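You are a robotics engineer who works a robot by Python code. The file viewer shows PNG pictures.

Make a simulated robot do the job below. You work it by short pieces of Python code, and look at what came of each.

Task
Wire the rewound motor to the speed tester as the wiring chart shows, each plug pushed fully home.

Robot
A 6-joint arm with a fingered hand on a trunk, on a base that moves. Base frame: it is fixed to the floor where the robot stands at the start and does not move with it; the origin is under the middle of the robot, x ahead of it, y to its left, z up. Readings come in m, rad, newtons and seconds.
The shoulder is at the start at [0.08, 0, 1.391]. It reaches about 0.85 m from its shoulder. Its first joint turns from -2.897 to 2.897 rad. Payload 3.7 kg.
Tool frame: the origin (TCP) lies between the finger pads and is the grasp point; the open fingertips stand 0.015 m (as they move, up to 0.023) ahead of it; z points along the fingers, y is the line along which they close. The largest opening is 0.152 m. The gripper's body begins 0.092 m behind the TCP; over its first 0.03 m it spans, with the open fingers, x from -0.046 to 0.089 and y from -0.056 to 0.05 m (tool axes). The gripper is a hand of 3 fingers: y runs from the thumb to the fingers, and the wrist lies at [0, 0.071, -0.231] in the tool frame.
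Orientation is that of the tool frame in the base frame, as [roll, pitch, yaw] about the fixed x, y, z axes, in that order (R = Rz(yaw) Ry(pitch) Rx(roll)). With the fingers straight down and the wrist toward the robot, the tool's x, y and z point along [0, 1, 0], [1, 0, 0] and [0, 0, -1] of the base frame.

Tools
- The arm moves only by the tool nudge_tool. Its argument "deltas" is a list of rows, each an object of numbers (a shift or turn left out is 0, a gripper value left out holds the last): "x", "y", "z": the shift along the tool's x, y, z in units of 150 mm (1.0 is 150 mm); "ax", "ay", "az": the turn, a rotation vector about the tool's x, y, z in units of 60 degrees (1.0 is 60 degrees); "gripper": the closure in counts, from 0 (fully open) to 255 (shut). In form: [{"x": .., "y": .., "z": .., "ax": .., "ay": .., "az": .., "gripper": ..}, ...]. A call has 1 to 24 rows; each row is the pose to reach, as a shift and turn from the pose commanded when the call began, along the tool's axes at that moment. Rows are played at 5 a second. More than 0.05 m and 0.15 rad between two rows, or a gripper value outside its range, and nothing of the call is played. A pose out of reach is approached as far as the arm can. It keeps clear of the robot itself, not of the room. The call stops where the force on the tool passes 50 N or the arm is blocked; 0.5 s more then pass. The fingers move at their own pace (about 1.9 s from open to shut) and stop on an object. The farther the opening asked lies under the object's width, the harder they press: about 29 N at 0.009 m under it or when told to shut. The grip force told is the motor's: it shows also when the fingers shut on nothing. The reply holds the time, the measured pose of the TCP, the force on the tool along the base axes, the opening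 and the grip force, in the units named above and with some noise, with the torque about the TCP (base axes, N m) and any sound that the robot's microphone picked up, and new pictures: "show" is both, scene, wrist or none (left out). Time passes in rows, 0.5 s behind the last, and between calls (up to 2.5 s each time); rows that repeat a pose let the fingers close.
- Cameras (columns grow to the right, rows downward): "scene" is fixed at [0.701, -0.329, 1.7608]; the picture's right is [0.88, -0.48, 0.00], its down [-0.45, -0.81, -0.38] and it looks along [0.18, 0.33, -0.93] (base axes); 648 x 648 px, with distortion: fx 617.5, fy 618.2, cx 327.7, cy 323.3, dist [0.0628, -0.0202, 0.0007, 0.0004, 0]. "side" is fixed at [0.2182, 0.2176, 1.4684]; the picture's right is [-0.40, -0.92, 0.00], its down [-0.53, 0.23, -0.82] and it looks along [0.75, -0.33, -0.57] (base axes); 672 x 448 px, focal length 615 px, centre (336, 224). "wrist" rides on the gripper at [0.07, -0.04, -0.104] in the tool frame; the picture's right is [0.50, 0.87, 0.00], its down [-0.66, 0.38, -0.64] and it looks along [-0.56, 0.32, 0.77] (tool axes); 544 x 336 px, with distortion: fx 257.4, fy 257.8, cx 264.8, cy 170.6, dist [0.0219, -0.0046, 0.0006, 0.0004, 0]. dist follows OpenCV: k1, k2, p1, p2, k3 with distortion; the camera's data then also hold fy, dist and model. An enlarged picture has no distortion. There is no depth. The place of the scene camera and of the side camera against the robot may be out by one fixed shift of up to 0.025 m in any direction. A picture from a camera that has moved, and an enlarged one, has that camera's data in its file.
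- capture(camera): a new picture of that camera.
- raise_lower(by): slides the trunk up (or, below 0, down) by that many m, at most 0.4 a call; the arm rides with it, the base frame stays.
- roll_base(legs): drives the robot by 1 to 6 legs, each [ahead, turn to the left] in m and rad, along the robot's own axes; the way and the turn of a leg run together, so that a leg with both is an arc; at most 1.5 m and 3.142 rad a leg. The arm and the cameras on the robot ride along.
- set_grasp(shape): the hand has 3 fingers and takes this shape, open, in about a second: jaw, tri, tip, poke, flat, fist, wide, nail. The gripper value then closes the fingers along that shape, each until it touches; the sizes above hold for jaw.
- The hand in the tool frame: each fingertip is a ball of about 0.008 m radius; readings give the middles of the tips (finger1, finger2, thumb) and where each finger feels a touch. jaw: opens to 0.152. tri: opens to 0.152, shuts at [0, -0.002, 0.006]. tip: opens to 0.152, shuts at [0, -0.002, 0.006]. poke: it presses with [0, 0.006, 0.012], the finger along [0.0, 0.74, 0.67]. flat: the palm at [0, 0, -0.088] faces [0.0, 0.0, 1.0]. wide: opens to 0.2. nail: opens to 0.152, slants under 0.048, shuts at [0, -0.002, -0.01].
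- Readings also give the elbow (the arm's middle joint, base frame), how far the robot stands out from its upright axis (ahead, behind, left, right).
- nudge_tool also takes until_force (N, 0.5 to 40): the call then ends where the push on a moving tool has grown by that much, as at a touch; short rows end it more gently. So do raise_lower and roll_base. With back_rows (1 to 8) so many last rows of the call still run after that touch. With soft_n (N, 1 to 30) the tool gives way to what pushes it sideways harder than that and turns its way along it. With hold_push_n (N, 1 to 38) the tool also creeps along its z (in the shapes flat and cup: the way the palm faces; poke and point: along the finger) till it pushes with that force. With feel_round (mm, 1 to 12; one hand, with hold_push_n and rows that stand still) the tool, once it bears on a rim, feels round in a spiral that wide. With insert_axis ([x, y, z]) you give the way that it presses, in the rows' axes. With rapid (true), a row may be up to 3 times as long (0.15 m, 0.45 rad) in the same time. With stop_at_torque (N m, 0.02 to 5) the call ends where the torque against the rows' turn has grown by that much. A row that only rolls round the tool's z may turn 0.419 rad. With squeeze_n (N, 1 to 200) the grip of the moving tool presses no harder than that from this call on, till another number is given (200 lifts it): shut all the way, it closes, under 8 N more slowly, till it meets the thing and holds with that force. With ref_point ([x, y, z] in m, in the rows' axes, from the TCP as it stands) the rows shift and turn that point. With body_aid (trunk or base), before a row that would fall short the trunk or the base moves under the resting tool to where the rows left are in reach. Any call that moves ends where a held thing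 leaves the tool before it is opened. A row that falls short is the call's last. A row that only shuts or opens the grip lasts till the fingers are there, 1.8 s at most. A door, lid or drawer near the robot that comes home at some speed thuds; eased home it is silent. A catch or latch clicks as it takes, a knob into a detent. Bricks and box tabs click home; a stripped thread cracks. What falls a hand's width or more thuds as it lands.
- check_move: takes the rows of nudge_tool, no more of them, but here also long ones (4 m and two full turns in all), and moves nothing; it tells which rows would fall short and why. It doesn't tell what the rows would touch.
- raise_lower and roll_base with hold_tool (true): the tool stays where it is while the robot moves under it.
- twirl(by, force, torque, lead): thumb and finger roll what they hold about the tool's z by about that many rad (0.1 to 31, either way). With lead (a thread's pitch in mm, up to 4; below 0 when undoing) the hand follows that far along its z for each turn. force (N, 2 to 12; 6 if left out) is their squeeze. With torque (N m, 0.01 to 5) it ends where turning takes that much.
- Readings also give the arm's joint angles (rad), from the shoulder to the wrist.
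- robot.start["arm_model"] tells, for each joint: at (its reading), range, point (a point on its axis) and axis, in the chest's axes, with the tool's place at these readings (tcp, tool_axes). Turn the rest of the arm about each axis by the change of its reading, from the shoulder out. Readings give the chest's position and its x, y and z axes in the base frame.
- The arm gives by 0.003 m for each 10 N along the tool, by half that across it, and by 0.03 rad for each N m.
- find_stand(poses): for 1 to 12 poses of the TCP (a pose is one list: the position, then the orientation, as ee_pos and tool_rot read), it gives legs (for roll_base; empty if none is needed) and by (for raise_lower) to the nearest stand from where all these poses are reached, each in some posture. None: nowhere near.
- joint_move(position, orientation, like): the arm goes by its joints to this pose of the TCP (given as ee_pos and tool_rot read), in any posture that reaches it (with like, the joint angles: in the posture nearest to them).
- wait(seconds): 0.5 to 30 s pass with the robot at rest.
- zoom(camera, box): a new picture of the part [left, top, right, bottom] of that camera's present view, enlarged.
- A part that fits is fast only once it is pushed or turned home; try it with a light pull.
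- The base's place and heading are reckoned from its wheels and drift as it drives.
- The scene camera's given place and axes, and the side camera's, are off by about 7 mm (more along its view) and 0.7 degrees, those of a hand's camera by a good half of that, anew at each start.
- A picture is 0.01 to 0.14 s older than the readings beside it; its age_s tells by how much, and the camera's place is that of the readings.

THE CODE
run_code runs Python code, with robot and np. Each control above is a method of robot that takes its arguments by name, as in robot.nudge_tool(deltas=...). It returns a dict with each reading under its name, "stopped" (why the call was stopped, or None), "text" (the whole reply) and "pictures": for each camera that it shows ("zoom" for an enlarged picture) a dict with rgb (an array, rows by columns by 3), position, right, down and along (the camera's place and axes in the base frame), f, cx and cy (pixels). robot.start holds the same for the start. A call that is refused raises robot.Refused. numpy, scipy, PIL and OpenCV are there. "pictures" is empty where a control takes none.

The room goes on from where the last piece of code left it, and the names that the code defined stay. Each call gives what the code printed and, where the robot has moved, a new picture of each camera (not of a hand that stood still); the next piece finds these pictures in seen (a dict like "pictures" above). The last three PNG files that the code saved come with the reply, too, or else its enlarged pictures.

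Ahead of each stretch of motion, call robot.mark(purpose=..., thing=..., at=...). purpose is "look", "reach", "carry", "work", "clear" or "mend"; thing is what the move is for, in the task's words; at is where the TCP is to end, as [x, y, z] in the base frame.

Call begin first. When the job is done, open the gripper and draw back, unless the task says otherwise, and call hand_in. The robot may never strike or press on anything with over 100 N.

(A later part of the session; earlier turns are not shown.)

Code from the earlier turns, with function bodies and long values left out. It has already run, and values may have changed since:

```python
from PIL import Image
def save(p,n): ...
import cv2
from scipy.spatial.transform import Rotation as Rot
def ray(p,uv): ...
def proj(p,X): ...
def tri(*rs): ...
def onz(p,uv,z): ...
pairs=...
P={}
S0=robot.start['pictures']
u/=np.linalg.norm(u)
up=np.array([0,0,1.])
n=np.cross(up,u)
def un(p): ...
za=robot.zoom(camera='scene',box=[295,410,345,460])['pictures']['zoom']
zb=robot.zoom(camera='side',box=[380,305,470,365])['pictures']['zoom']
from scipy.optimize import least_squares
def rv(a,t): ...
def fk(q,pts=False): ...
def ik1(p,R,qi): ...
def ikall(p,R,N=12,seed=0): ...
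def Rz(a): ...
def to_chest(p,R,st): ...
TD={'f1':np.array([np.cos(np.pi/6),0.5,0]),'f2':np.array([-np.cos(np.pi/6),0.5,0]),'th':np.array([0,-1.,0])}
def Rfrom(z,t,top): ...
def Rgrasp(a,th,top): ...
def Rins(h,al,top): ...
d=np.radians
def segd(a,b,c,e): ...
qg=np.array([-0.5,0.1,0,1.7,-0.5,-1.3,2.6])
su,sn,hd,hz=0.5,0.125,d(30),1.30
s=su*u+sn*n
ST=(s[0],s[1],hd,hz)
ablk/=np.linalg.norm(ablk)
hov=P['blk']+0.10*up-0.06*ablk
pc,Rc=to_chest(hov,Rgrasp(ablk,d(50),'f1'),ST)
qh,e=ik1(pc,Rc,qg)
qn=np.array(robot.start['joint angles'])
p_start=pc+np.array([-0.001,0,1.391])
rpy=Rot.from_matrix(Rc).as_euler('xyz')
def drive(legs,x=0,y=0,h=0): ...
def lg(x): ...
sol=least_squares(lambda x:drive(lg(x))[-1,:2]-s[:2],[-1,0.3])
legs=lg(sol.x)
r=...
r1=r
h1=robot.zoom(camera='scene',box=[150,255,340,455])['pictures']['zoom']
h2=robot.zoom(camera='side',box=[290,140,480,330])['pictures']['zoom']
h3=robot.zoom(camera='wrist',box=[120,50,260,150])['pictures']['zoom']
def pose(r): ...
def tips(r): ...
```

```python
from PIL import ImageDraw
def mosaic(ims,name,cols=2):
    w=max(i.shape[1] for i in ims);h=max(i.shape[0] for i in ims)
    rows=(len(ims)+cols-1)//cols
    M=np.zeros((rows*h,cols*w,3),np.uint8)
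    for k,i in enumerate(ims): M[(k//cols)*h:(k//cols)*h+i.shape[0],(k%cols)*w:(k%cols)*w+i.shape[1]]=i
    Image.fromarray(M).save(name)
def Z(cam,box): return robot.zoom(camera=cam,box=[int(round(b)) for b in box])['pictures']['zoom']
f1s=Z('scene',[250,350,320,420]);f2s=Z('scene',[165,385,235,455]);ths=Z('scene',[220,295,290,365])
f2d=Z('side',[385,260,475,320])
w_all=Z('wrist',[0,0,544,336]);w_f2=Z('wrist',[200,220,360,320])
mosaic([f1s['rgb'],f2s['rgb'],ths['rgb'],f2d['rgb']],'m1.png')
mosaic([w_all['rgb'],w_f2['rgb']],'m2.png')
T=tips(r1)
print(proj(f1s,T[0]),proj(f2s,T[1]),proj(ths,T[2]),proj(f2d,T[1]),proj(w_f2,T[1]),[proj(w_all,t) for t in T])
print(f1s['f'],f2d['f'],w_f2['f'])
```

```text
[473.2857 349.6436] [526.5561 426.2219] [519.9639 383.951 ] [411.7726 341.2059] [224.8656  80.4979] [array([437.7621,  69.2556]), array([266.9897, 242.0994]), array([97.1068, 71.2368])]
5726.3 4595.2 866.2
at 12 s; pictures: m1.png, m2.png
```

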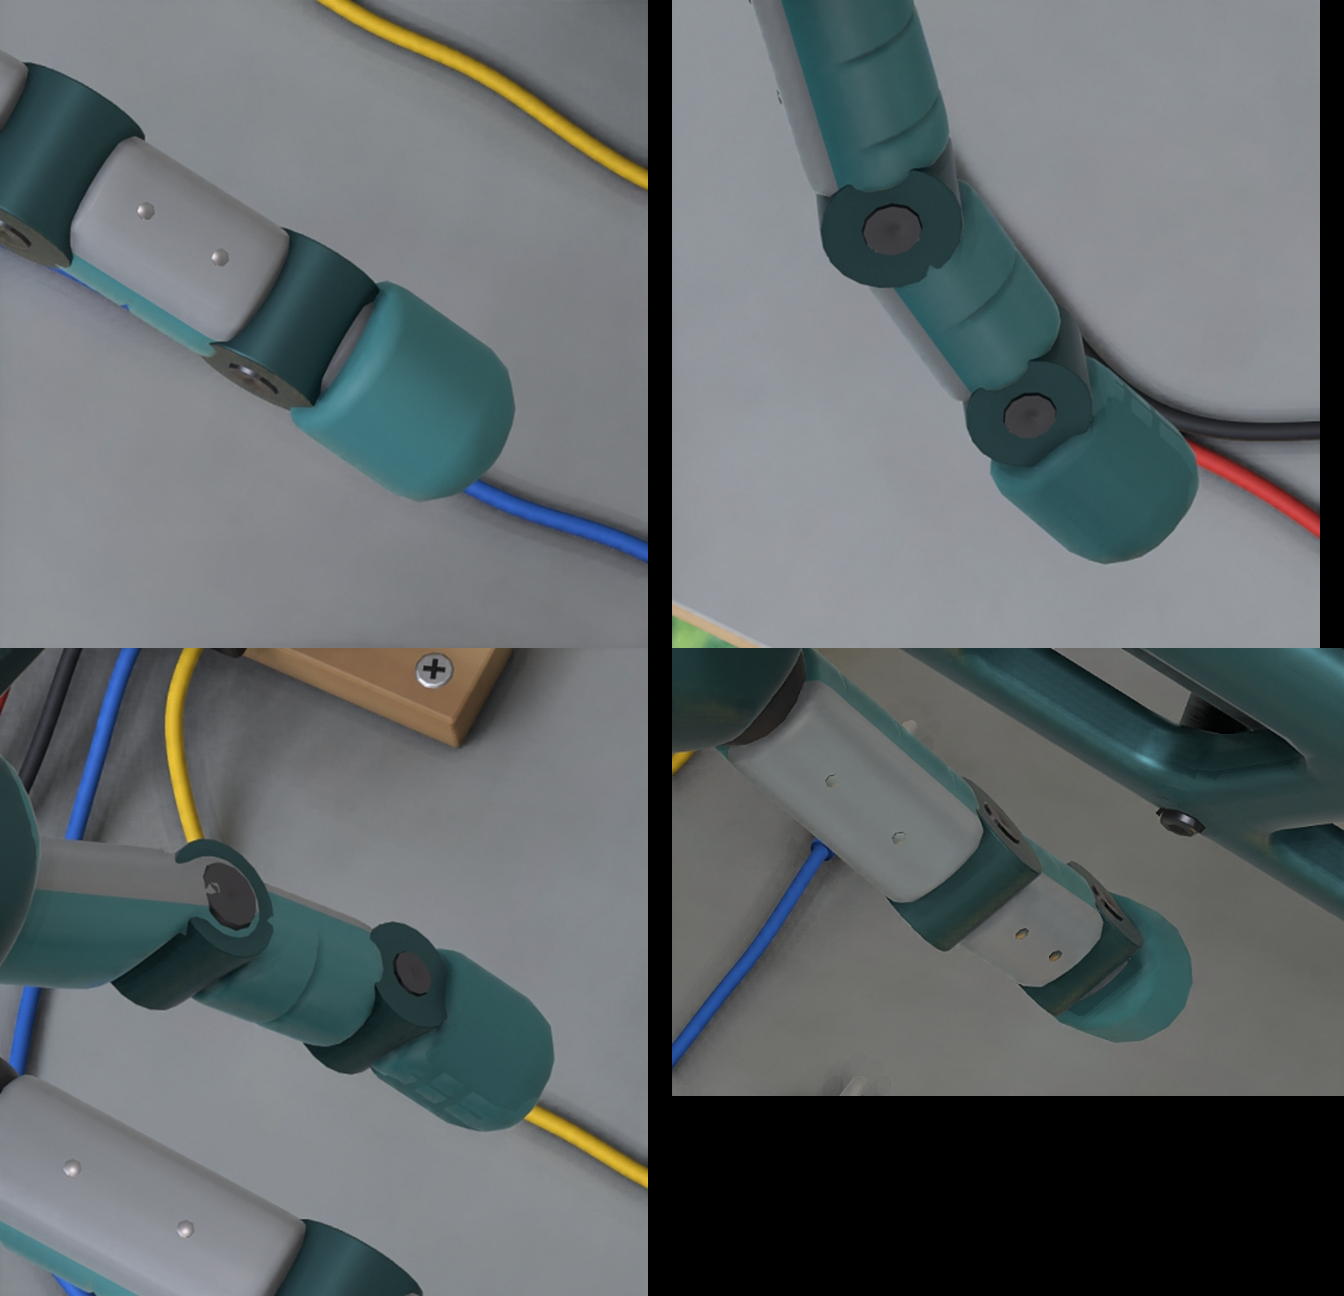

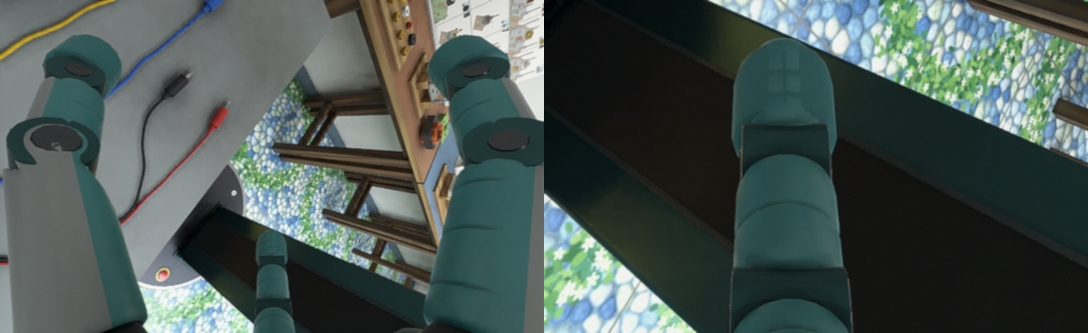

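```python
OBS=[]   # (cam, pic, tool pose or None, uv, name or xyz, sigma in m)
def lite(p): return {a:b for a,b in p.items() if a!='rgb'}
for k,(a,ua,b,ub) in pairs.items():
    sg=0.0003 if k in('COM','LOW','MED','HIGH') else 0.0008
    OBS.append(('scene',lite(a),None,ua,k,sg));OBS.append(('side',lite(b),None,ub,k,sg))
pz=pose(r1)
OBS+= [('scene',lite(f1s),None,(447,417),T[0],0.002),('scene',lite(f2s),None,(468,500),T[1],0.002),('scene',lite(ths),None,(495,425),T[2],0.002),
 ('side',lite(f2d),None,(458,332),T[1],0.002),('wrist',lite(w_f2),pz,(240,80),T[1],0.001),
 ('wrist',lite(w_all),pz,(82,62),T[2],0.003),('wrist',lite(w_all),pz,(472,62),T[0],0.003),
 ('wrist',lite(h3),pz,(222,123),'blk',0.0008),('wrist',lite(h3),pz,(363,229),'red',0.0008),('wrist',lite(h3),pz,(277,75),'blktip',0.0008),('wrist',lite(h3),pz,(400,174),'redtip',0.0008),
 ('wrist',lite(h3),pz,(178,165),'blkrear',0.0008),('wrist',lite(h3),pz,(334,274),'redrear',0.0008)]
CAL={c:np.zeros(6) for c in('scene','side','wrist')}
def cray(cam,pic,pz,uv,cal=None):
    c=(cal or CAL)[cam];o,dd=ray(pic,uv)
    if cam=='wrist':
        R=pz[1];return o+R@c[3:],Rot.from_rotvec(R@c[:3]).apply(dd)
    return o+c[3:],Rot.from_rotvec(c[:3]).apply(dd)
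def cpic(cam,pic,pz=None):
    c=CAL[cam];R=pz[1] if cam=='wrist' else np.eye(3);Q=Rot.from_rotvec(R@c[:3]).as_matrix()
    o=dict(pic);o['position']=pic['position']+R@c[3:]
    for a in('right','down','along'):o[a]=Q@pic[a]
    return o
def BA(verbose=True):
    global CAL
    names=sorted({o[4] for o in OBS if isinstance(o[4],str)})
    rays=[ray(o[1],o[3]) for o in OBS]
    cams=('scene','side','wrist')
    def f(x,det=False):
        res=[];X={k:x[18+3*i:21+3*i] for i,k in enumerate(names)}
        Q={c:Rot.from_rotvec(x[6*i:6*i+3]).as_matrix() for i,c in enumerate(cams)};t={c:x[6*i+3:6*i+6] for i,c in enumerate(cams)}
        for o,(oo,dd) in zip(OBS,rays):
            if o[0]=='wrist':
                R=o[2][1];oo=oo+R@t['wrist'];dd=R@Q['wrist']@R.T@dd
            else: oo=oo+t[o[0]];dd=Q[o[0]]@dd
            v=(X[o[4]] if isinstance(o[4],str) else o[4])-oo
            res.append((v-dd*(v@dd))/(1 if det else o[5]))
        if det: return res
        pri=np.r_[x[0:3]/0.012,x[3:6]/0.015,x[6:9]/0.012,x[9:12]/0.015,(x[3:6]-x[9:12])/0.008,x[12:15]/0.005,x[15:18]/0.003]
        return np.r_[np.concatenate(res),pri]
    x0=np.r_[CAL['scene'],CAL['side'],CAL['wrist'],np.concatenate([Q_.get(k,P.get(k)) for k in names])]
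    s=least_squares(f,x0)
    CAL={c:s.x[6*i:6*i+6] for i,c in enumerate(cams)}
    for i,k in enumerate(names):Q_[k]=s.x[18+3*i:21+3*i]
    if verbose:
        print(CAL)
        print('res mm',[(o[0][:2],o[4] if isinstance(o[4],str) else 'tip',round(1e3*float(np.linalg.norm(e)),1)) for o,e in zip(OBS,f(s.x,True)) if np.linalg.norm(e)>0.0006])
Q_={}
BA()
for k in('blk','red','blu','yel','COM','HIGH','botBL'):print(k,Q_[k],Q_[k]-P[k])
```

```text
{'scene': array([ 0.0032, -0.0102,  0.0066,  0.0031,  0.004 , -0.0075]), 'side': array([-0.003 ,  0.0013,  0.0076,  0.0082, -0.0013, -0.0113]), 'wrist': array([-0.0004, -0.0046,  0.0007, -0.0047, -0.0005,  0.0031])}
res mm [('sc', 'tip', 1.8), ('sc', 'tip', 1.7), ('sc', 'tip', 2.6), ('wr', 'tip', 4.9), ('wr', 'tip', 6.0)]
blk [ 0.7909 -0.1333  0.8085] [ 0.0092  0.0053 -0.0069]
red [ 0.7498 -0.1818  0.8077] [ 0.01    0.005  -0.0071]
blu [ 0.8862 -0.2     0.8071] [ 0.01    0.006  -0.0073]
yel [ 0.9556 -0.2221  0.8072] [ 0.0104  0.0064 -0.0077]
COM [0.9173 0.0081 0.8529] [ 0.0082  0.0059 -0.0073]
HIGH [ 0.9966 -0.0982  0.8522] [ 0.0094  0.0066 -0.0078]
botBL [0.8566 0.0038 0.8016] [ 0.0084  0.0054 -0.007 ]
at 12 s; pictures: none, as the robot has not moved
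```

```python
from scipy.spatial.transform import Slerp
def fl(v): return [float(x) for x in v]
def rows_for(p0,R0_,wps,g0=None,step=0.035,astep=0.12):
    """wps: list of (p,R,grip or None); straight pieces, eased in count of rows"""
    rows=[];pa,Ra,ga=p0,R0_,g0
    for wp in wps:
        pb,Rb,gb=wp[:3]
        ang=Rot.from_matrix(Ra.T@Rb).magnitude()
        N=wp[3] if len(wp)>3 else max(1,int(np.ceil(max(np.linalg.norm(pb-pa)/step,ang/astep))))
        rvv=Rot.from_matrix(Ra.T@Rb).as_rotvec()
        for i in range(1,N+1):
            t=i/N;p=pa+(pb-pa)*t;R=Ra@Rot.from_rotvec(rvv*t).as_matrix()
            rows.append(mkrow(p0,R0_,p,R,None if gb is None else (gb if ga is None else ga+(gb-ga)*t)))
        pa,Ra=pb,Rb
        if gb is not None: ga=gb
    return rows
def mkrow(p0,R0_,p,R,g=None):
    dp=R0_.T@(p-p0)/0.15;da=Rot.from_matrix(R0_.T@R).as_rotvec()/np.radians(60)
    row=dict(zip(('x','y','z','ax','ay','az'),fl(np.r_[dp,da])))
    if g is not None: row['gripper']=float(g)
    return row
def brief(r):
    for k in r:
        if k in('pictures','text','stands out','chest axes','trunk travel left (down, up)','robot x, y, heading','shape','elbow'):continue
        print(k,r[k],end=' | ')
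    print()
def nudge(rows,**kw):
    global r
    r=robot.nudge_tool(deltas=rows,**kw);brief(r);return r
TF=TD['f1']
def pinch_pt(rr=0.0167,zt=0.008): return -TF*rr/2+np.array([0,0,zt])
def axis_of(k):
    a=Q_[k+'tip']-Q_[k+'rear'];a[2]=0;return a/np.linalg.norm(a)
a=axis_of('blk');Rg=Rgrasp(a,d(50),'f1')
pg=Q_['blk']-0.006*a+0.0015*up-Rg@pinch_pt()
pre=pg+0.035*up-0.01*a
robot.mark(purpose='reach',thing='black plug',at=fl(pg))
r=robot.raise_lower(by=-0.085);brief(r)
p0,Rr=pose(r)
rows=rows_for(p0,Rr,[(pre,Rg,200,8)],g0=0)
nudge(rows);print(pre)
```

```text
stopped None | time 14.1 | ee_pos [0.7383, -0.0885, 0.9219] | tool_rot [2.606, -0.725, -0.24] | wrist_force [0.3, 0.6, -0.1] | wrist_torque [0.01, 0.01, -0.01] | gripper_width 0.1519 | gripper_force 0.0 | fingertips [[0.0732, 0.0415, 0.0056], [-0.0726, 0.042, 0.0061], [0.0, -0.084, 0.0061]] | joint angles [-0.588, 0.176, 0.0, 2.007, -0.665, -1.754, 2.597] | chest position [0.3873, -0.3313, 1.3056] | 
stopped None | time 16.1 | ee_pos [0.7808, -0.1206, 0.8553] | tool_rot [2.605, -0.727, -0.241] | wrist_force [0.0, 0.2, -0.5] | wrist_torque [0.0, 0.02, 0.01] | gripper_width 0.0463 | gripper_force 0.2 | fingertips [[0.0246, 0.0136, 0.0081], [-0.0244, 0.0139, 0.0078], [-0.0003, -0.0367, 0.0069]] | joint angles [-0.426, 0.093, 0.0, 1.848, -0.586, -1.477, 2.623] | joints allow a turn about the tool's z of [0.349, -0.873] | chest position [0.3874, -0.3312, 1.3056] | 
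[ 0.7814 -0.1195  0.8565]
at 16 s; pictures: scene, wrist, side
```

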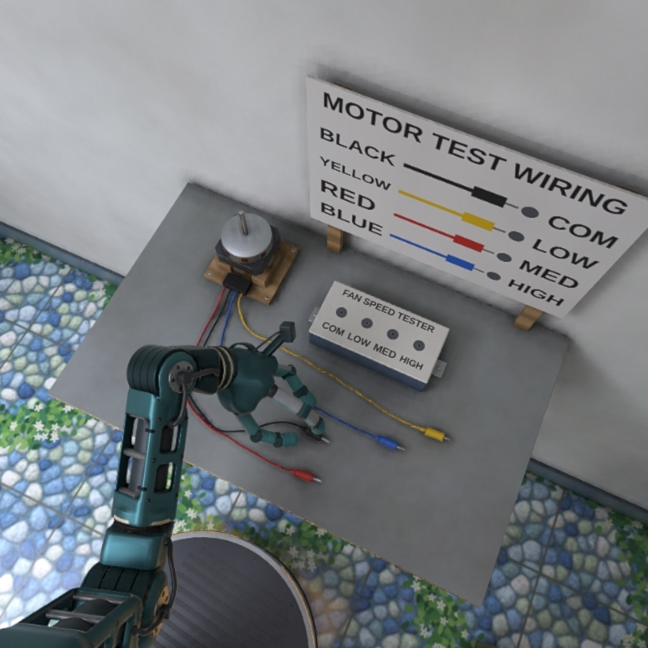

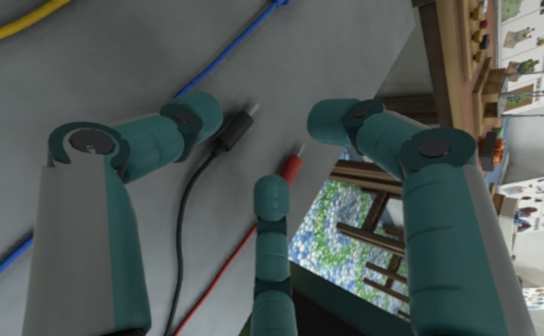

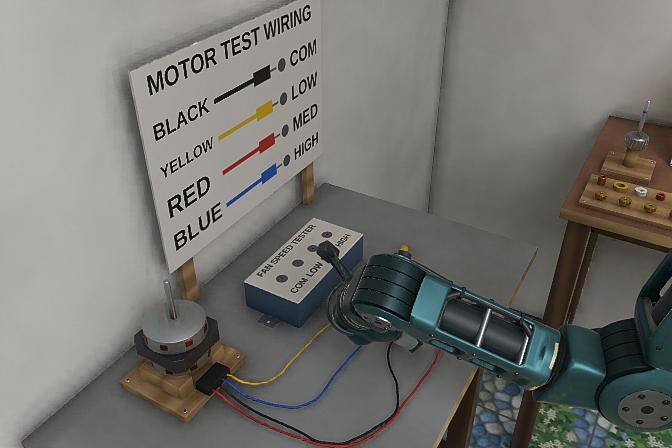

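```python
rr=robot.capture(camera='wrist');print(rr['text'])
g1=Z('scene',[225,345,345,465]);g2=Z('wrist',[150,60,390,230]);g3=Z('wrist',[195,85,285,165])
mosaic([g1['rgb']],'m1.png');mosaic([g2['rgb'],g3['rgb']],'m2.png')
r2=r;pz=pose(r2)
for t in tips(r2):print(t,proj(cpic('scene',g1),t),proj(cpic('wrist',g2,pz),t))
for k in('blk','blktip','blkrear'):print(k,proj(cpic('wrist',g3,pz),Q_[k]))
```

```text
taken
[ 0.7949 -0.1404  0.8716] [499.1655 442.6721] [374.0087 121.4528]
[ 0.759  -0.1317  0.8394] [370.2683 503.2976] [272.699  247.3983]
[ 0.8032 -0.0973  0.8367] [454.1906 324.56  ] [142.714  110.1553]
blk [252.6255 191.6241]
blktip [351.0422  79.4508]
blkrear [163.5381 291.1917]
at 16 s; pictures: m1.png, m2.png
```

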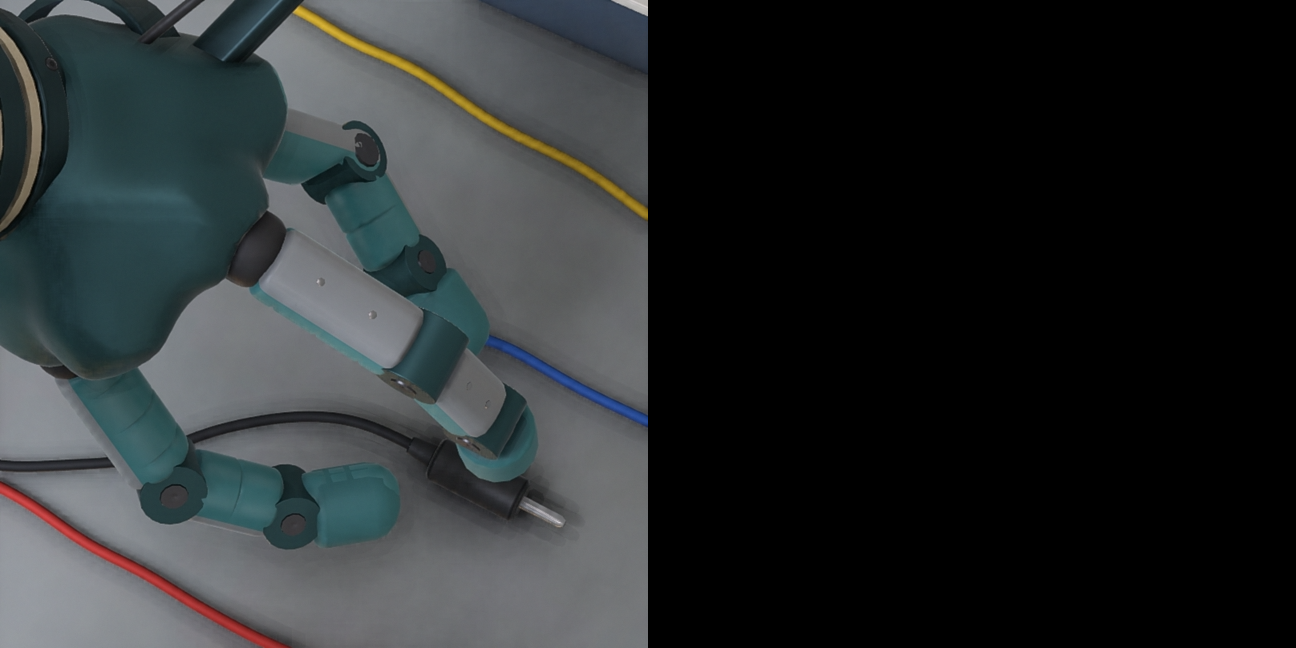

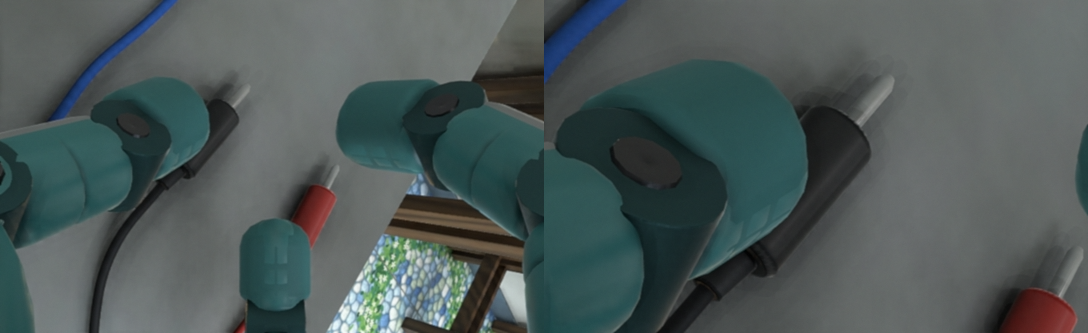

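```python
r=robot.wait(seconds=0.5);brief(r);r2=r;pz=pose(r2)
for t in tips(r2):print(t,proj(cpic('scene',g1),t),proj(cpic('wrist',g2,pz),t))
def on_side(cam,pic,pz,uv,fing,off):
    o,dd=cray(cam,pic,pz,uv);p,R=pz;o=R.T@(o-p);dd=R.T@dd
    t=TD[fing];s_=np.cross([0,0,1],t);sg=np.sign(o@s_)
    X=o+dd*((sg*off-o@s_)/(dd@s_));return round(X@t,4),round(X[2],4)
for off in(0.010,0.012):
    print('f2',[on_side('scene',g1,pz,uv,'f2',off) for uv in((175,496),(293,523))],'th',[on_side('scene',g1,pz,uv,'th',off) for uv in((367,150),(427,260))])
    print('wrist th',on_side('wrist',g2,pz,(133,125),'th',off),'f1',on_side('wrist',g2,pz,(441,104),'f1',off))
print('outline f2',[on_side('scene',g1,pz,uv,'f2',0) for uv in((400,503),(385,530),(385,468),(320,545),(310,470))])
```

```text
stopped None | time 16.8 | ee_pos [0.7807, -0.1206, 0.8555] | tool_rot [2.604, -0.726, -0.239] | wrist_force [0.8, 0.2, 0.1] | mean force [-0.27, 0.07, 0.24] | wrist_torque [-0.03, 0.04, 0.04] | gripper_width 0.0318 | gripper_force 0.0 | fingertips [[0.0184, 0.0102, 0.0056], [-0.0178, 0.0096, 0.0046], [0.0, -0.0242, 0.0063]] | joint angles [-0.426, 0.093, 0.0, 1.85, -0.586, -1.477, 2.623] | chest position [0.3873, -0.3312, 1.3056] | 
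[ 0.791  -0.1351  0.868 ] [477.4696 435.4166] [349.5441 139.9471]
[ 0.7646 -0.1276  0.8444] [380.8484 476.8051] [272.3558 235.6565]
[ 0.7963 -0.1063  0.8422] [447.1972 358.597 ] [190.9622 133.8673]
f2 [(np.float64(0.0535), np.float64(-0.0446)), (np.float64(0.0414), np.float64(-0.0121))] th [(np.float64(0.0612), np.float64(-0.0431)), (np.float64(0.0405), np.float64(-0.0151))]
wrist th (np.float64(0.0382), np.float64(-0.0165)) f1 (np.float64(0.0422), np.float64(-0.0118))
f2 [(np.float64(0.0528), np.float64(-0.0458)), (np.float64(0.0406), np.float64(-0.0134))] th [(np.float64(0.0591), np.float64(-0.0447)), (np.float64(0.0385), np.float64(-0.0168))]
wrist th (np.float64(0.0383), np.float64(-0.0196)) f1 (np.float64(0.042), np.float64(-0.0149))
outline f2 [(np.float64(0.023), np.float64(0.0146)), (np.float64(0.0318), np.float64(0.0173)), (np.float64(0.0172), np.float64(0.0032)), (np.float64(0.0459), np.float64(0.0054)), (np.float64(0.0298), np.float64(-0.0137))]
at 17 s; pictures: scene, wrist, side
```

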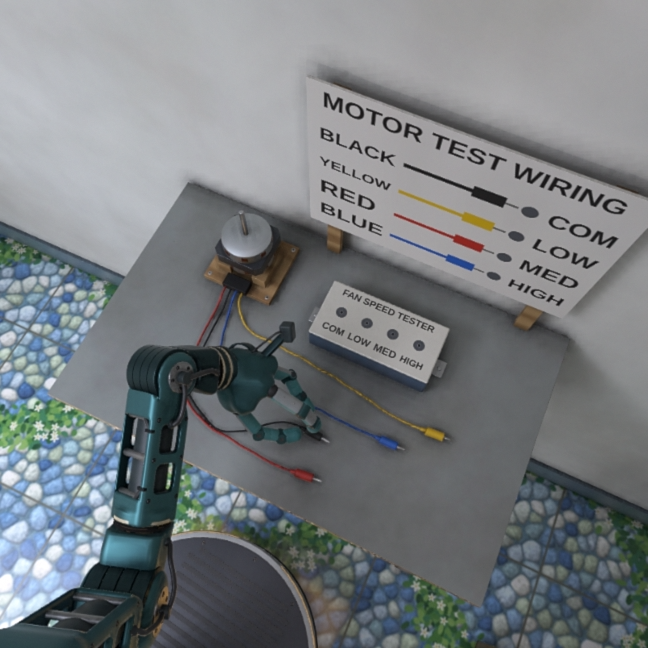

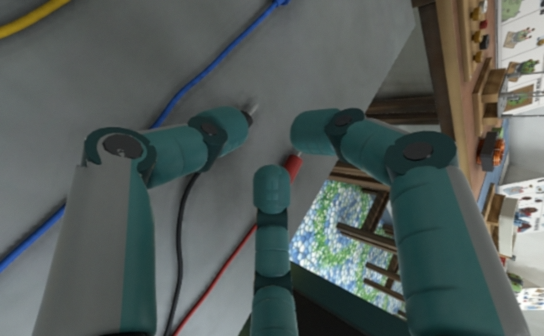

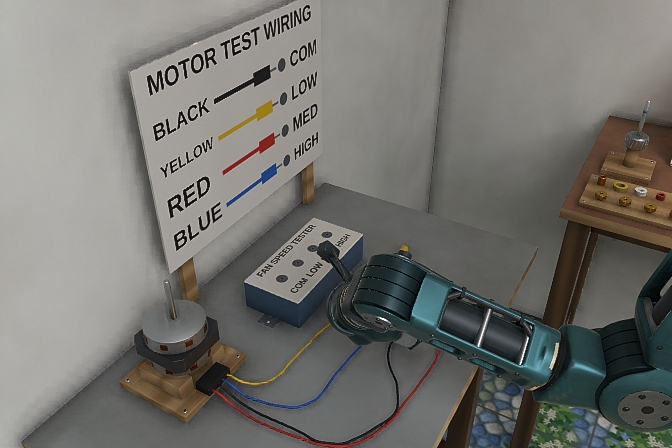

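```python
g4=Z('scene',[255,390,335,470]);g5=Z('wrist',[180,85,380,215])
def draw(pic,cam,pz,pts,rad=None):
    im=Image.fromarray(pic['rgb']);D=ImageDraw.Draw(im);c=cpic(cam,pic,pz)
    for i,X in enumerate(pts):
        x,y=proj(c,X);rr_=3 if not rad or not rad[i] else rad[i]*c['f']/((X-c['position'])@c['along'])
        D.ellipse([x-rr_,y-rr_,x+rr_,y+rr_],outline=(255,255,0))
    return np.array(im)
pts=tips(r2)+[Q_[k] for k in('blk','blktip','blkrear','red','redtip')];rad=[0.008]*3+[0]*5
mosaic([draw(g4,'scene',pz,pts,rad),cv2.resize(draw(g5,'wrist',pz,pts,rad),None,fx=1.5,fy=1.5)],'m1.png')
```

```text
at 17 s; pictures: m1.png
```

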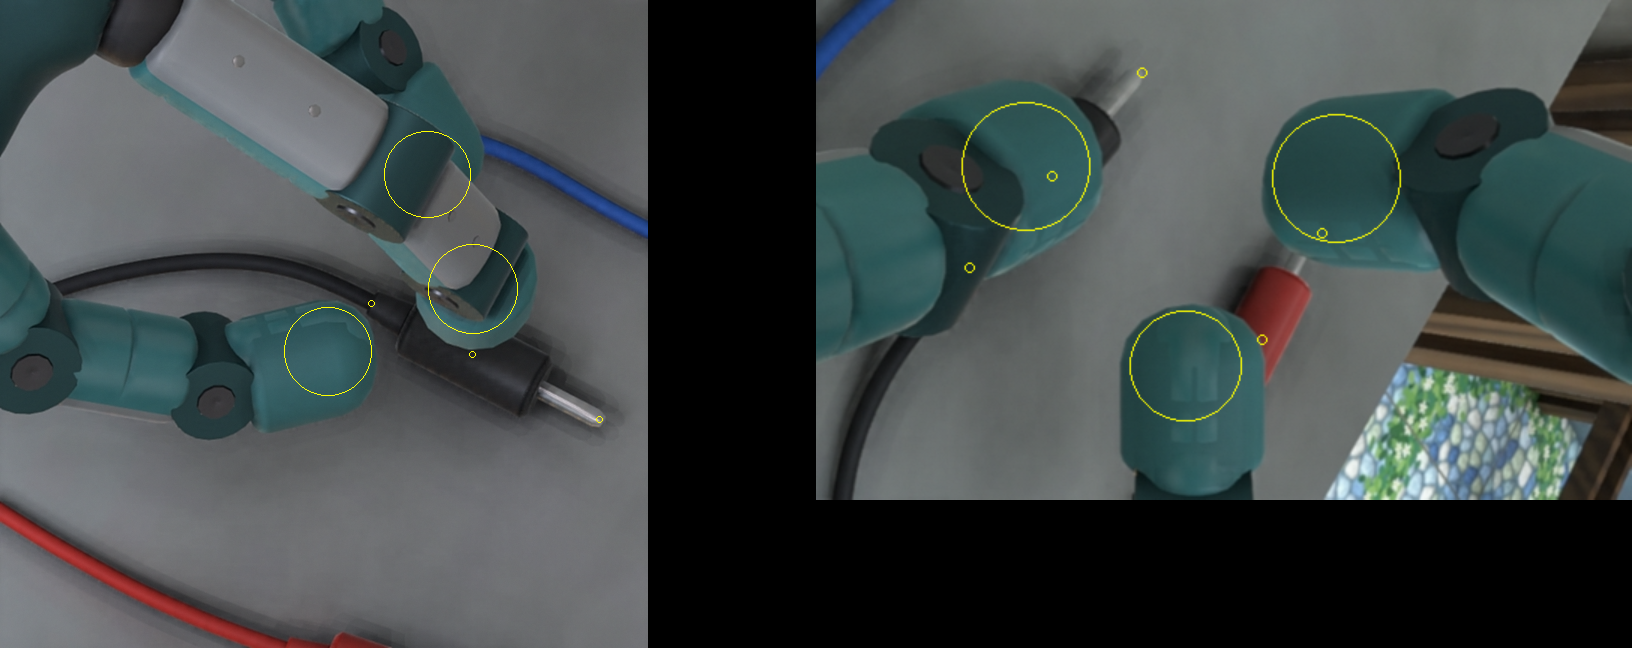

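```python
T2=tips(r2)
OBS+=[('wrist',lite(g3),pz,(346,78),'blktip',0.0004),('wrist',lite(g5),pz,(250.7,246),T2[1],0.0007),('scene',lite(g4),None,(324,360),T2[1],0.0012),
 ('wrist',lite(g2),pz,(336,166),'redtip',0.0006),('scene',lite(za),None,(447,415),'blktip',0.0003),('scene',lite(za),None,(243,310),'blk',0.0003),('scene',lite(za),None,(78,228),'blkrear',0.0003),
 ('side',lite(zb),None,(229,96),'blktip',0.0004),('side',lite(zb),None,(165,177),'blk',0.0004),('side',lite(zb),None,(112,245),'blkrear',0.0004),
 ('side',lite(zb),None,(521,154),'redtip',0.0004),('side',lite(zb),None,(486,247),'red',0.0004),('side',lite(zb),None,(455,324),'redrear',0.0004),
 ('wrist',lite(g5),pz,(142,105),T2[2],0.0015),('wrist',lite(g5),pz,(351,118),T2[0],0.0015)]
OBS=[o for o in OBS if not(o[0]=='wrist' and o[5]==0.003)]
BA()
for k in('blk','blktip','blkrear','red','blu','yel','COM','HIGH','botBL'):print(k,Q_[k])
def grasp_pose(k,ft,th,back=0.008,adv=0.0016,lev=0.7):
    a=axis_of(k);R=Rgrasp(a,th,'f1');ft=np.array(ft)
    v=R@(ft[1]-ft[2]);s_=np.cross(a,up)
    R=Rot.from_rotvec(lev*np.cross(v/np.linalg.norm(v),s_)).as_matrix()@R
    mid=(ft[1]+ft[2])/2
    c=Q_[k]-(back+adv)*a+0.0015*up
    return c-R@mid,R,a
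pg,Rg,a=grasp_pose('blk',r2['fingertips'],d(55))
print(pg,[pg+Rg@np.array(t) for t in r2['fingertips']])
p0,Rr=pose(r2)
nudge(rows_for(p0,Rr,[(pg+0.014*up,Rg,None,3),(pg-0.005*up,Rg,None,8)]),until_force=2.5)
print(tips(r))
```

```text
{'scene': array([ 0.0049, -0.0128,  0.0078,  0.0017,  0.0027, -0.0072]), 'side': array([ 0.0002,  0.0008,  0.01  ,  0.0067, -0.0031, -0.0102]), 'wrist': array([ 0.0012, -0.0045, -0.0002, -0.0032, -0.0021,  0.0008])}
res mm [('si', 'redtip', 0.6), ('sc', 'tip', 1.9), ('sc', 'tip', 1.3), ('sc', 'tip', 3.1), ('si', 'tip', 0.9), ('wr', 'tip', 1.0), ('sc', 'tip', 0.8), ('wr', 'tip', 1.9), ('wr', 'tip', 1.0)]
blk [ 0.7924 -0.1326  0.8063]
blktip [ 0.8077 -0.1552  0.8064]
blkrear [ 0.7798 -0.1144  0.8063]
red [ 0.7508 -0.1812  0.8064]
blu [ 0.8877 -0.1991  0.8055]
yel [ 0.9574 -0.2211  0.8055]
COM [0.9184 0.0095 0.8521]
HIGH [ 0.9982 -0.0969  0.8511]
botBL [0.8577 0.0052 0.8005]
[ 0.7862 -0.1277  0.8201] [array([ 0.7956, -0.1415,  0.8341]), array([ 0.7711, -0.1354,  0.8081]), array([ 0.8028, -0.1139,  0.8074])]
stopped stopped in row 10: the force on the tool changed by as much as was asked; the commanded pose now lies on the row's line, as far along as the tool got | time 19.7 | ee_pos [0.7861, -0.1258, 0.8228] | tool_rot [2.567, -0.815, -0.204] | wrist_force [-0.1, -0.8, 1.2] | wrist_torque [0.01, 0.03, 0.0] | gripper_width 0.032 | gripper_force 0.1 | fingertips [[0.0213, 0.0126, 0.0057], [-0.0213, 0.0118, 0.0057], [0.0003, -0.0252, 0.0062]] | touch [None, [-0.0292, 0.0103, 0.0119], None] | joint angles [-0.449, 0.056, 0.0, 1.705, -0.698, -1.316, 2.724] | joints allow a turn about the tool's z of [0.175, -1.222] | chest position [0.3872, -0.3313, 1.3056] | stopped in row 10 the force on the tool changed by as much as was asked; the commanded pose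 now lies on the row's line, as far along as the tool got | 
[array([ 0.7962, -0.1418,  0.8397]), array([ 0.768 , -0.1353,  0.8084]), array([ 0.8034, -0.1112,  0.8101])]
at 20 s; pictures: scene, wrist, side
```

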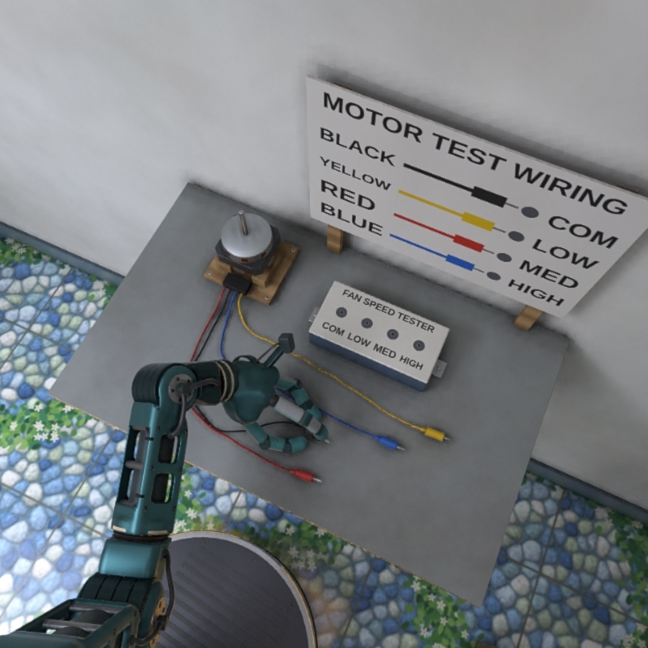

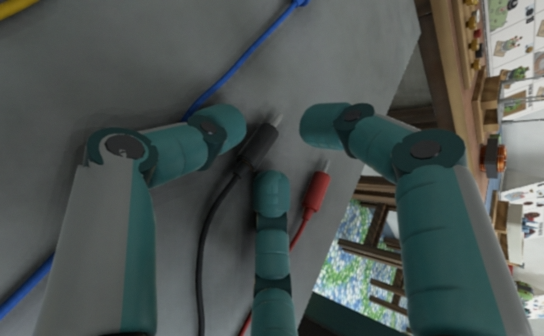

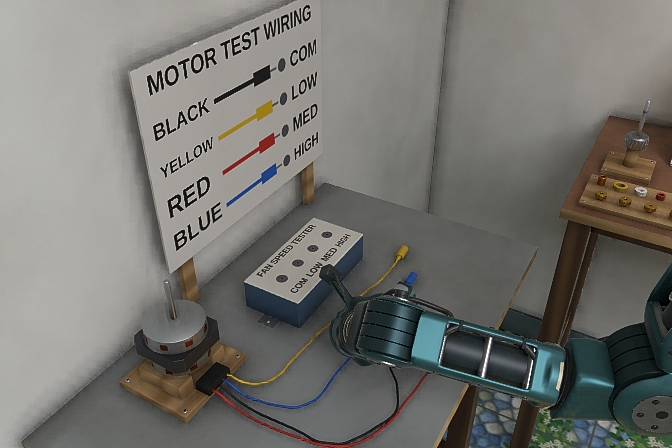

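```python
r3=r;pz=pose(r3)
g6=Z('scene',[270,395,340,465]);g7=Z('wrist',[180,85,360,215])
pts=tips(r3)+[Q_[k] for k in('blk','blktip','blkrear')];rad=[0.008]*3+[0]*3
mosaic([draw(g6,'scene',pz,pts,rad),cv2.resize(draw(g7,'wrist',pz,pts,rad),None,fx=1.5,fy=1.5)],'m1.png')
s_=np.cross(a,up)
for t in tips(r3): v=t-Q_['blk'];print(round(v@a,4),round(v@s_,4),round(v[2],4))
```

```text
0.0098 0.0021 0.0334
-0.0115 0.0217 0.0021
-0.0114 -0.0211 0.0038
at 20 s; pictures: m1.png
```

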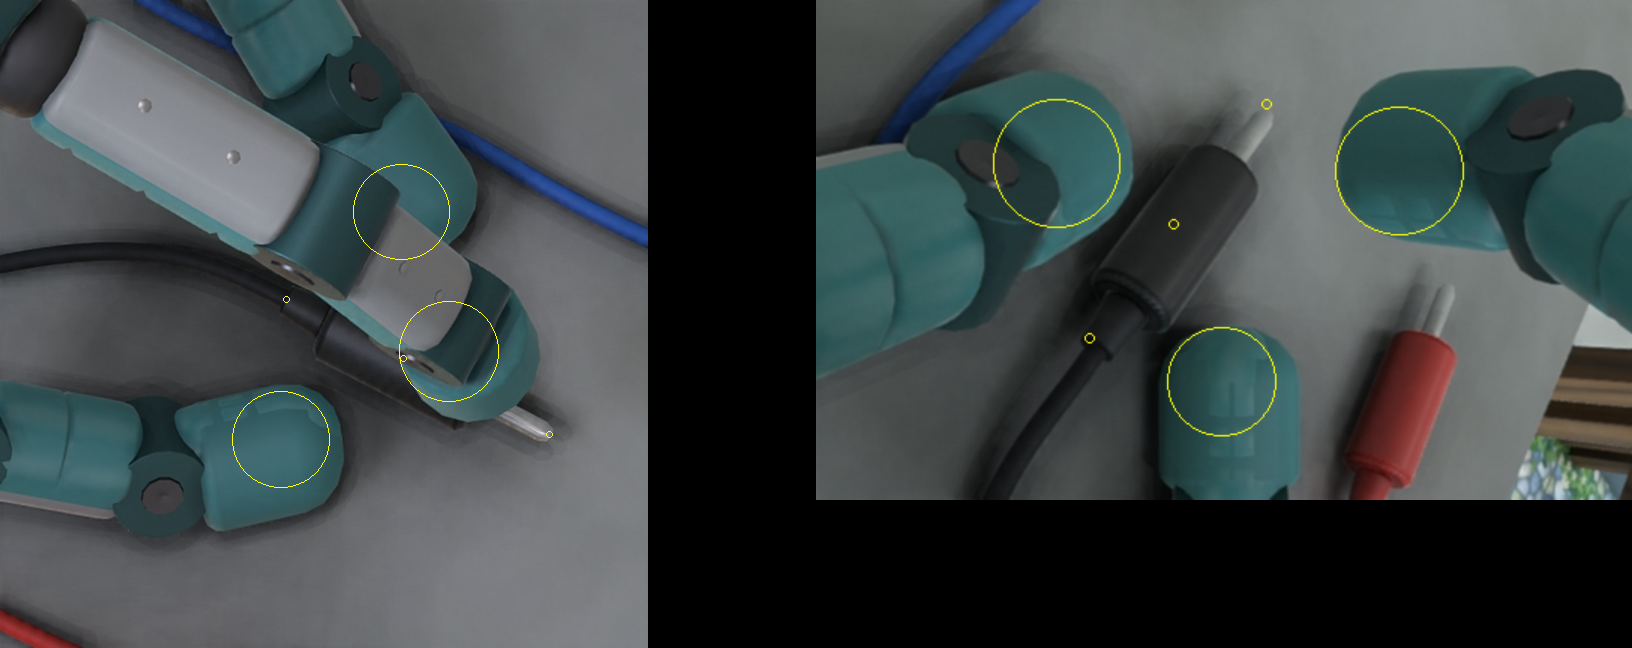

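```python
p0,Rr=pose(r3)
rows=[mkrow(p0,Rr,p0-dz*up,Rr,g) for dz,g in [(0.0005,210),(0.0013,218),(0.0022,226),(0.003,234),(0.003,244),(0.003,255),(0.003,255),(0.003,255)]]
nudge(rows,squeeze_n=15)
r4=r;pz=pose(r4)
g6=Z('scene',[270,395,340,465]);g7=Z('wrist',[180,85,360,215])
pts=tips(r4)+[Q_[k] for k in('blk','blktip','blkrear')];rad=[0.008]*3+[0]*3
mosaic([draw(g6,'scene',pz,pts,rad),cv2.resize(draw(g7,'wrist',pz,pts,rad),None,fx=1.5,fy=1.5)],'m1.png')
for t in tips(r4): v=t-Q_['blk'];print(round(v@a,4),round(v@s_,4),round(v[2],4))
for t in r4.get('touch',[]):
    if t: v=pz[0]+pz[1]@np.array(t)-Q_['blk'];print('touch',round(v@a,4),round(v@s_,4),round(v[2],4))
```

```text
stopped None | time 22.4 | ee_pos [0.7868, -0.1269, 0.8218] | tool_rot [2.57, -0.815, -0.206] | wrist_force [-0.6, 0.0, 2.4] | mean force [-0.31, 0.23, 1.85] | wrist_torque [0.0, 0.02, 0.02] | gripper_width 0.0148 | gripper_force 8.2 | fingertips [[0.0052, 0.0034, 0.0025], [-0.0094, 0.0059, 0.0041], [0.0001, -0.011, 0.0042]] | touch [None, [-0.0086, 0.0003, 0.0084], [-0.0055, -0.0094, 0.0059]] | joint angles [-0.449, 0.056, 0.0, 1.695, -0.702, -1.309, 2.733] | joints allow a turn about the tool's z of [0.175, -1.222] | chest position [0.3871, -0.3313, 1.3056] | 
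-0.0022 0.0018 0.0191
-0.0074 0.0109 0.0085
-0.0077 -0.0085 0.0091
touch -0.0052 0.0055 0.0045
touch -0.0086 -0.0045 0.0046
at 22 s; pictures: scene, wrist, side, m1.png
```

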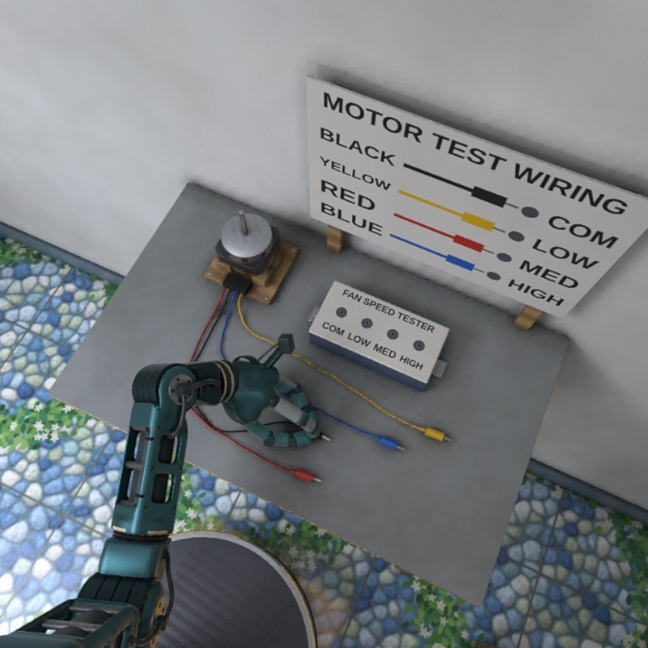

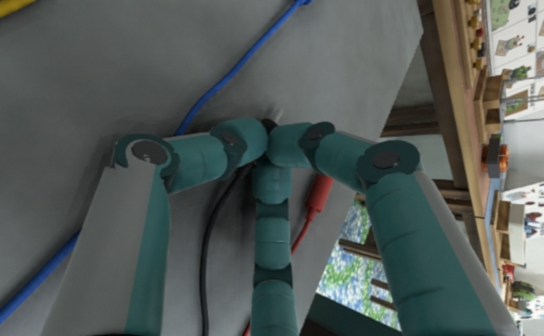

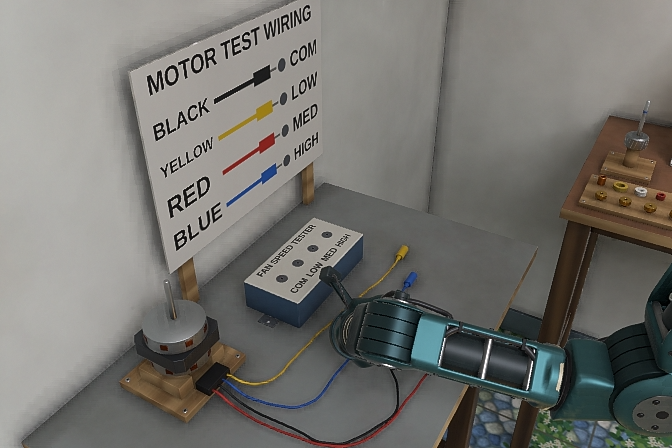

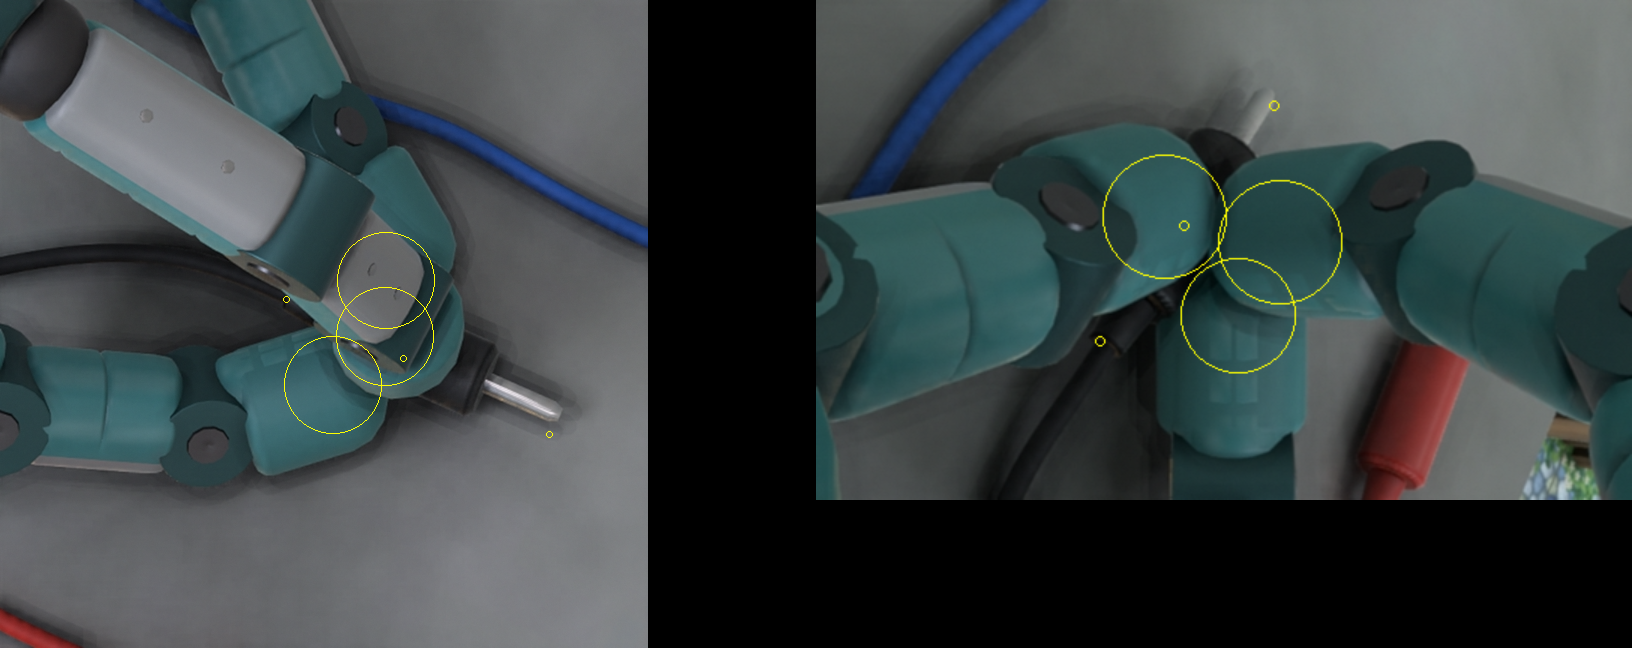

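```python
robot.mark(purpose='mend',thing='black plug',at=fl(pose(r4)[0]-0.005*up))
p0,Rr=pose(r4)
rows=[mkrow(p0,Rr,p0-dz*up,Rr,g) for dz,g in [(0,220),(0,220),(0.0005,220),(0.001,220),(0.002,220),(0.003,220),(0.004,220),(0.005,220),(0.006,220),(0.007,220)]]
nudge(rows,until_force=4.5)
def look(k,sb=None,name='m1.png'):
    global g6,g7
    pz=pose(r);c=proj(cpic('scene',S0['scene']),pz[0]-0.01*up)
    g6=Z('scene',[c[0]-35,c[1]-35,c[0]+35,c[1]+35]);g7=Z('wrist',[180,85,360,215])
    pts=tips(r)+[Q_[k+x] for x in('','tip','rear')];rad=[0.008]*3+[0]*3
    mosaic([draw(g6,'scene',pz,pts,rad),cv2.resize(draw(g7,'wrist',pz,pts,rad),None,fx=1.5,fy=1.5)],name)
    a=axis_of(k);s_=np.cross(a,up)
    for t in tips(r): v=t-Q_[k];print('tip',round(v@a,4),round(v@s_,4),round(v[2],4))
    for t in r.get('touch',[]) or []:
        if t: v=pz[0]+pz[1]@np.array(t)-Q_[k];print('touch',round(v@a,4),round(v@s_,4),round(v[2],4))
look('blk')
```

```text
stopped stopped in row 6: the force on the tool changed by as much as was asked; the commanded pose now lies on the row's line, as far along as the tool got | time 24.5 | ee_pos [0.7865, -0.1269, 0.8217] | tool_rot [2.57, -0.815, -0.206] | wrist_force [0.3, 0.6, 2.2] | wrist_torque [-0.06, 0.01, 0.01] | gripper_width 0.0205 | gripper_force 0.0 | fingertips [[0.0171, 0.0097, 0.0058], [-0.0158, 0.0093, 0.0058], [0.0002, -0.0177, 0.0063]] | touch [None, [-0.0226, 0.0078, 0.0104], None] | joint angles [-0.45, 0.056, 0.0, 1.695, -0.702, -1.309, 2.731] | joints allow a turn about the tool's z of [0.175, -1.222] | chest position [0.3871, -0.3313, 1.3056] | stopped in row 6 the force on the tool changed by as much as was asked; the commanded pose now lies on the row's line, as far along as the tool got | 
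tip 0.0081 0.0019 0.0281
tip -0.0084 0.0171 0.004
tip -0.0081 -0.0142 0.0054
touch -0.0084 0.0189 -0.0041
at 24 s; pictures: scene, wrist, side, m1.png
```

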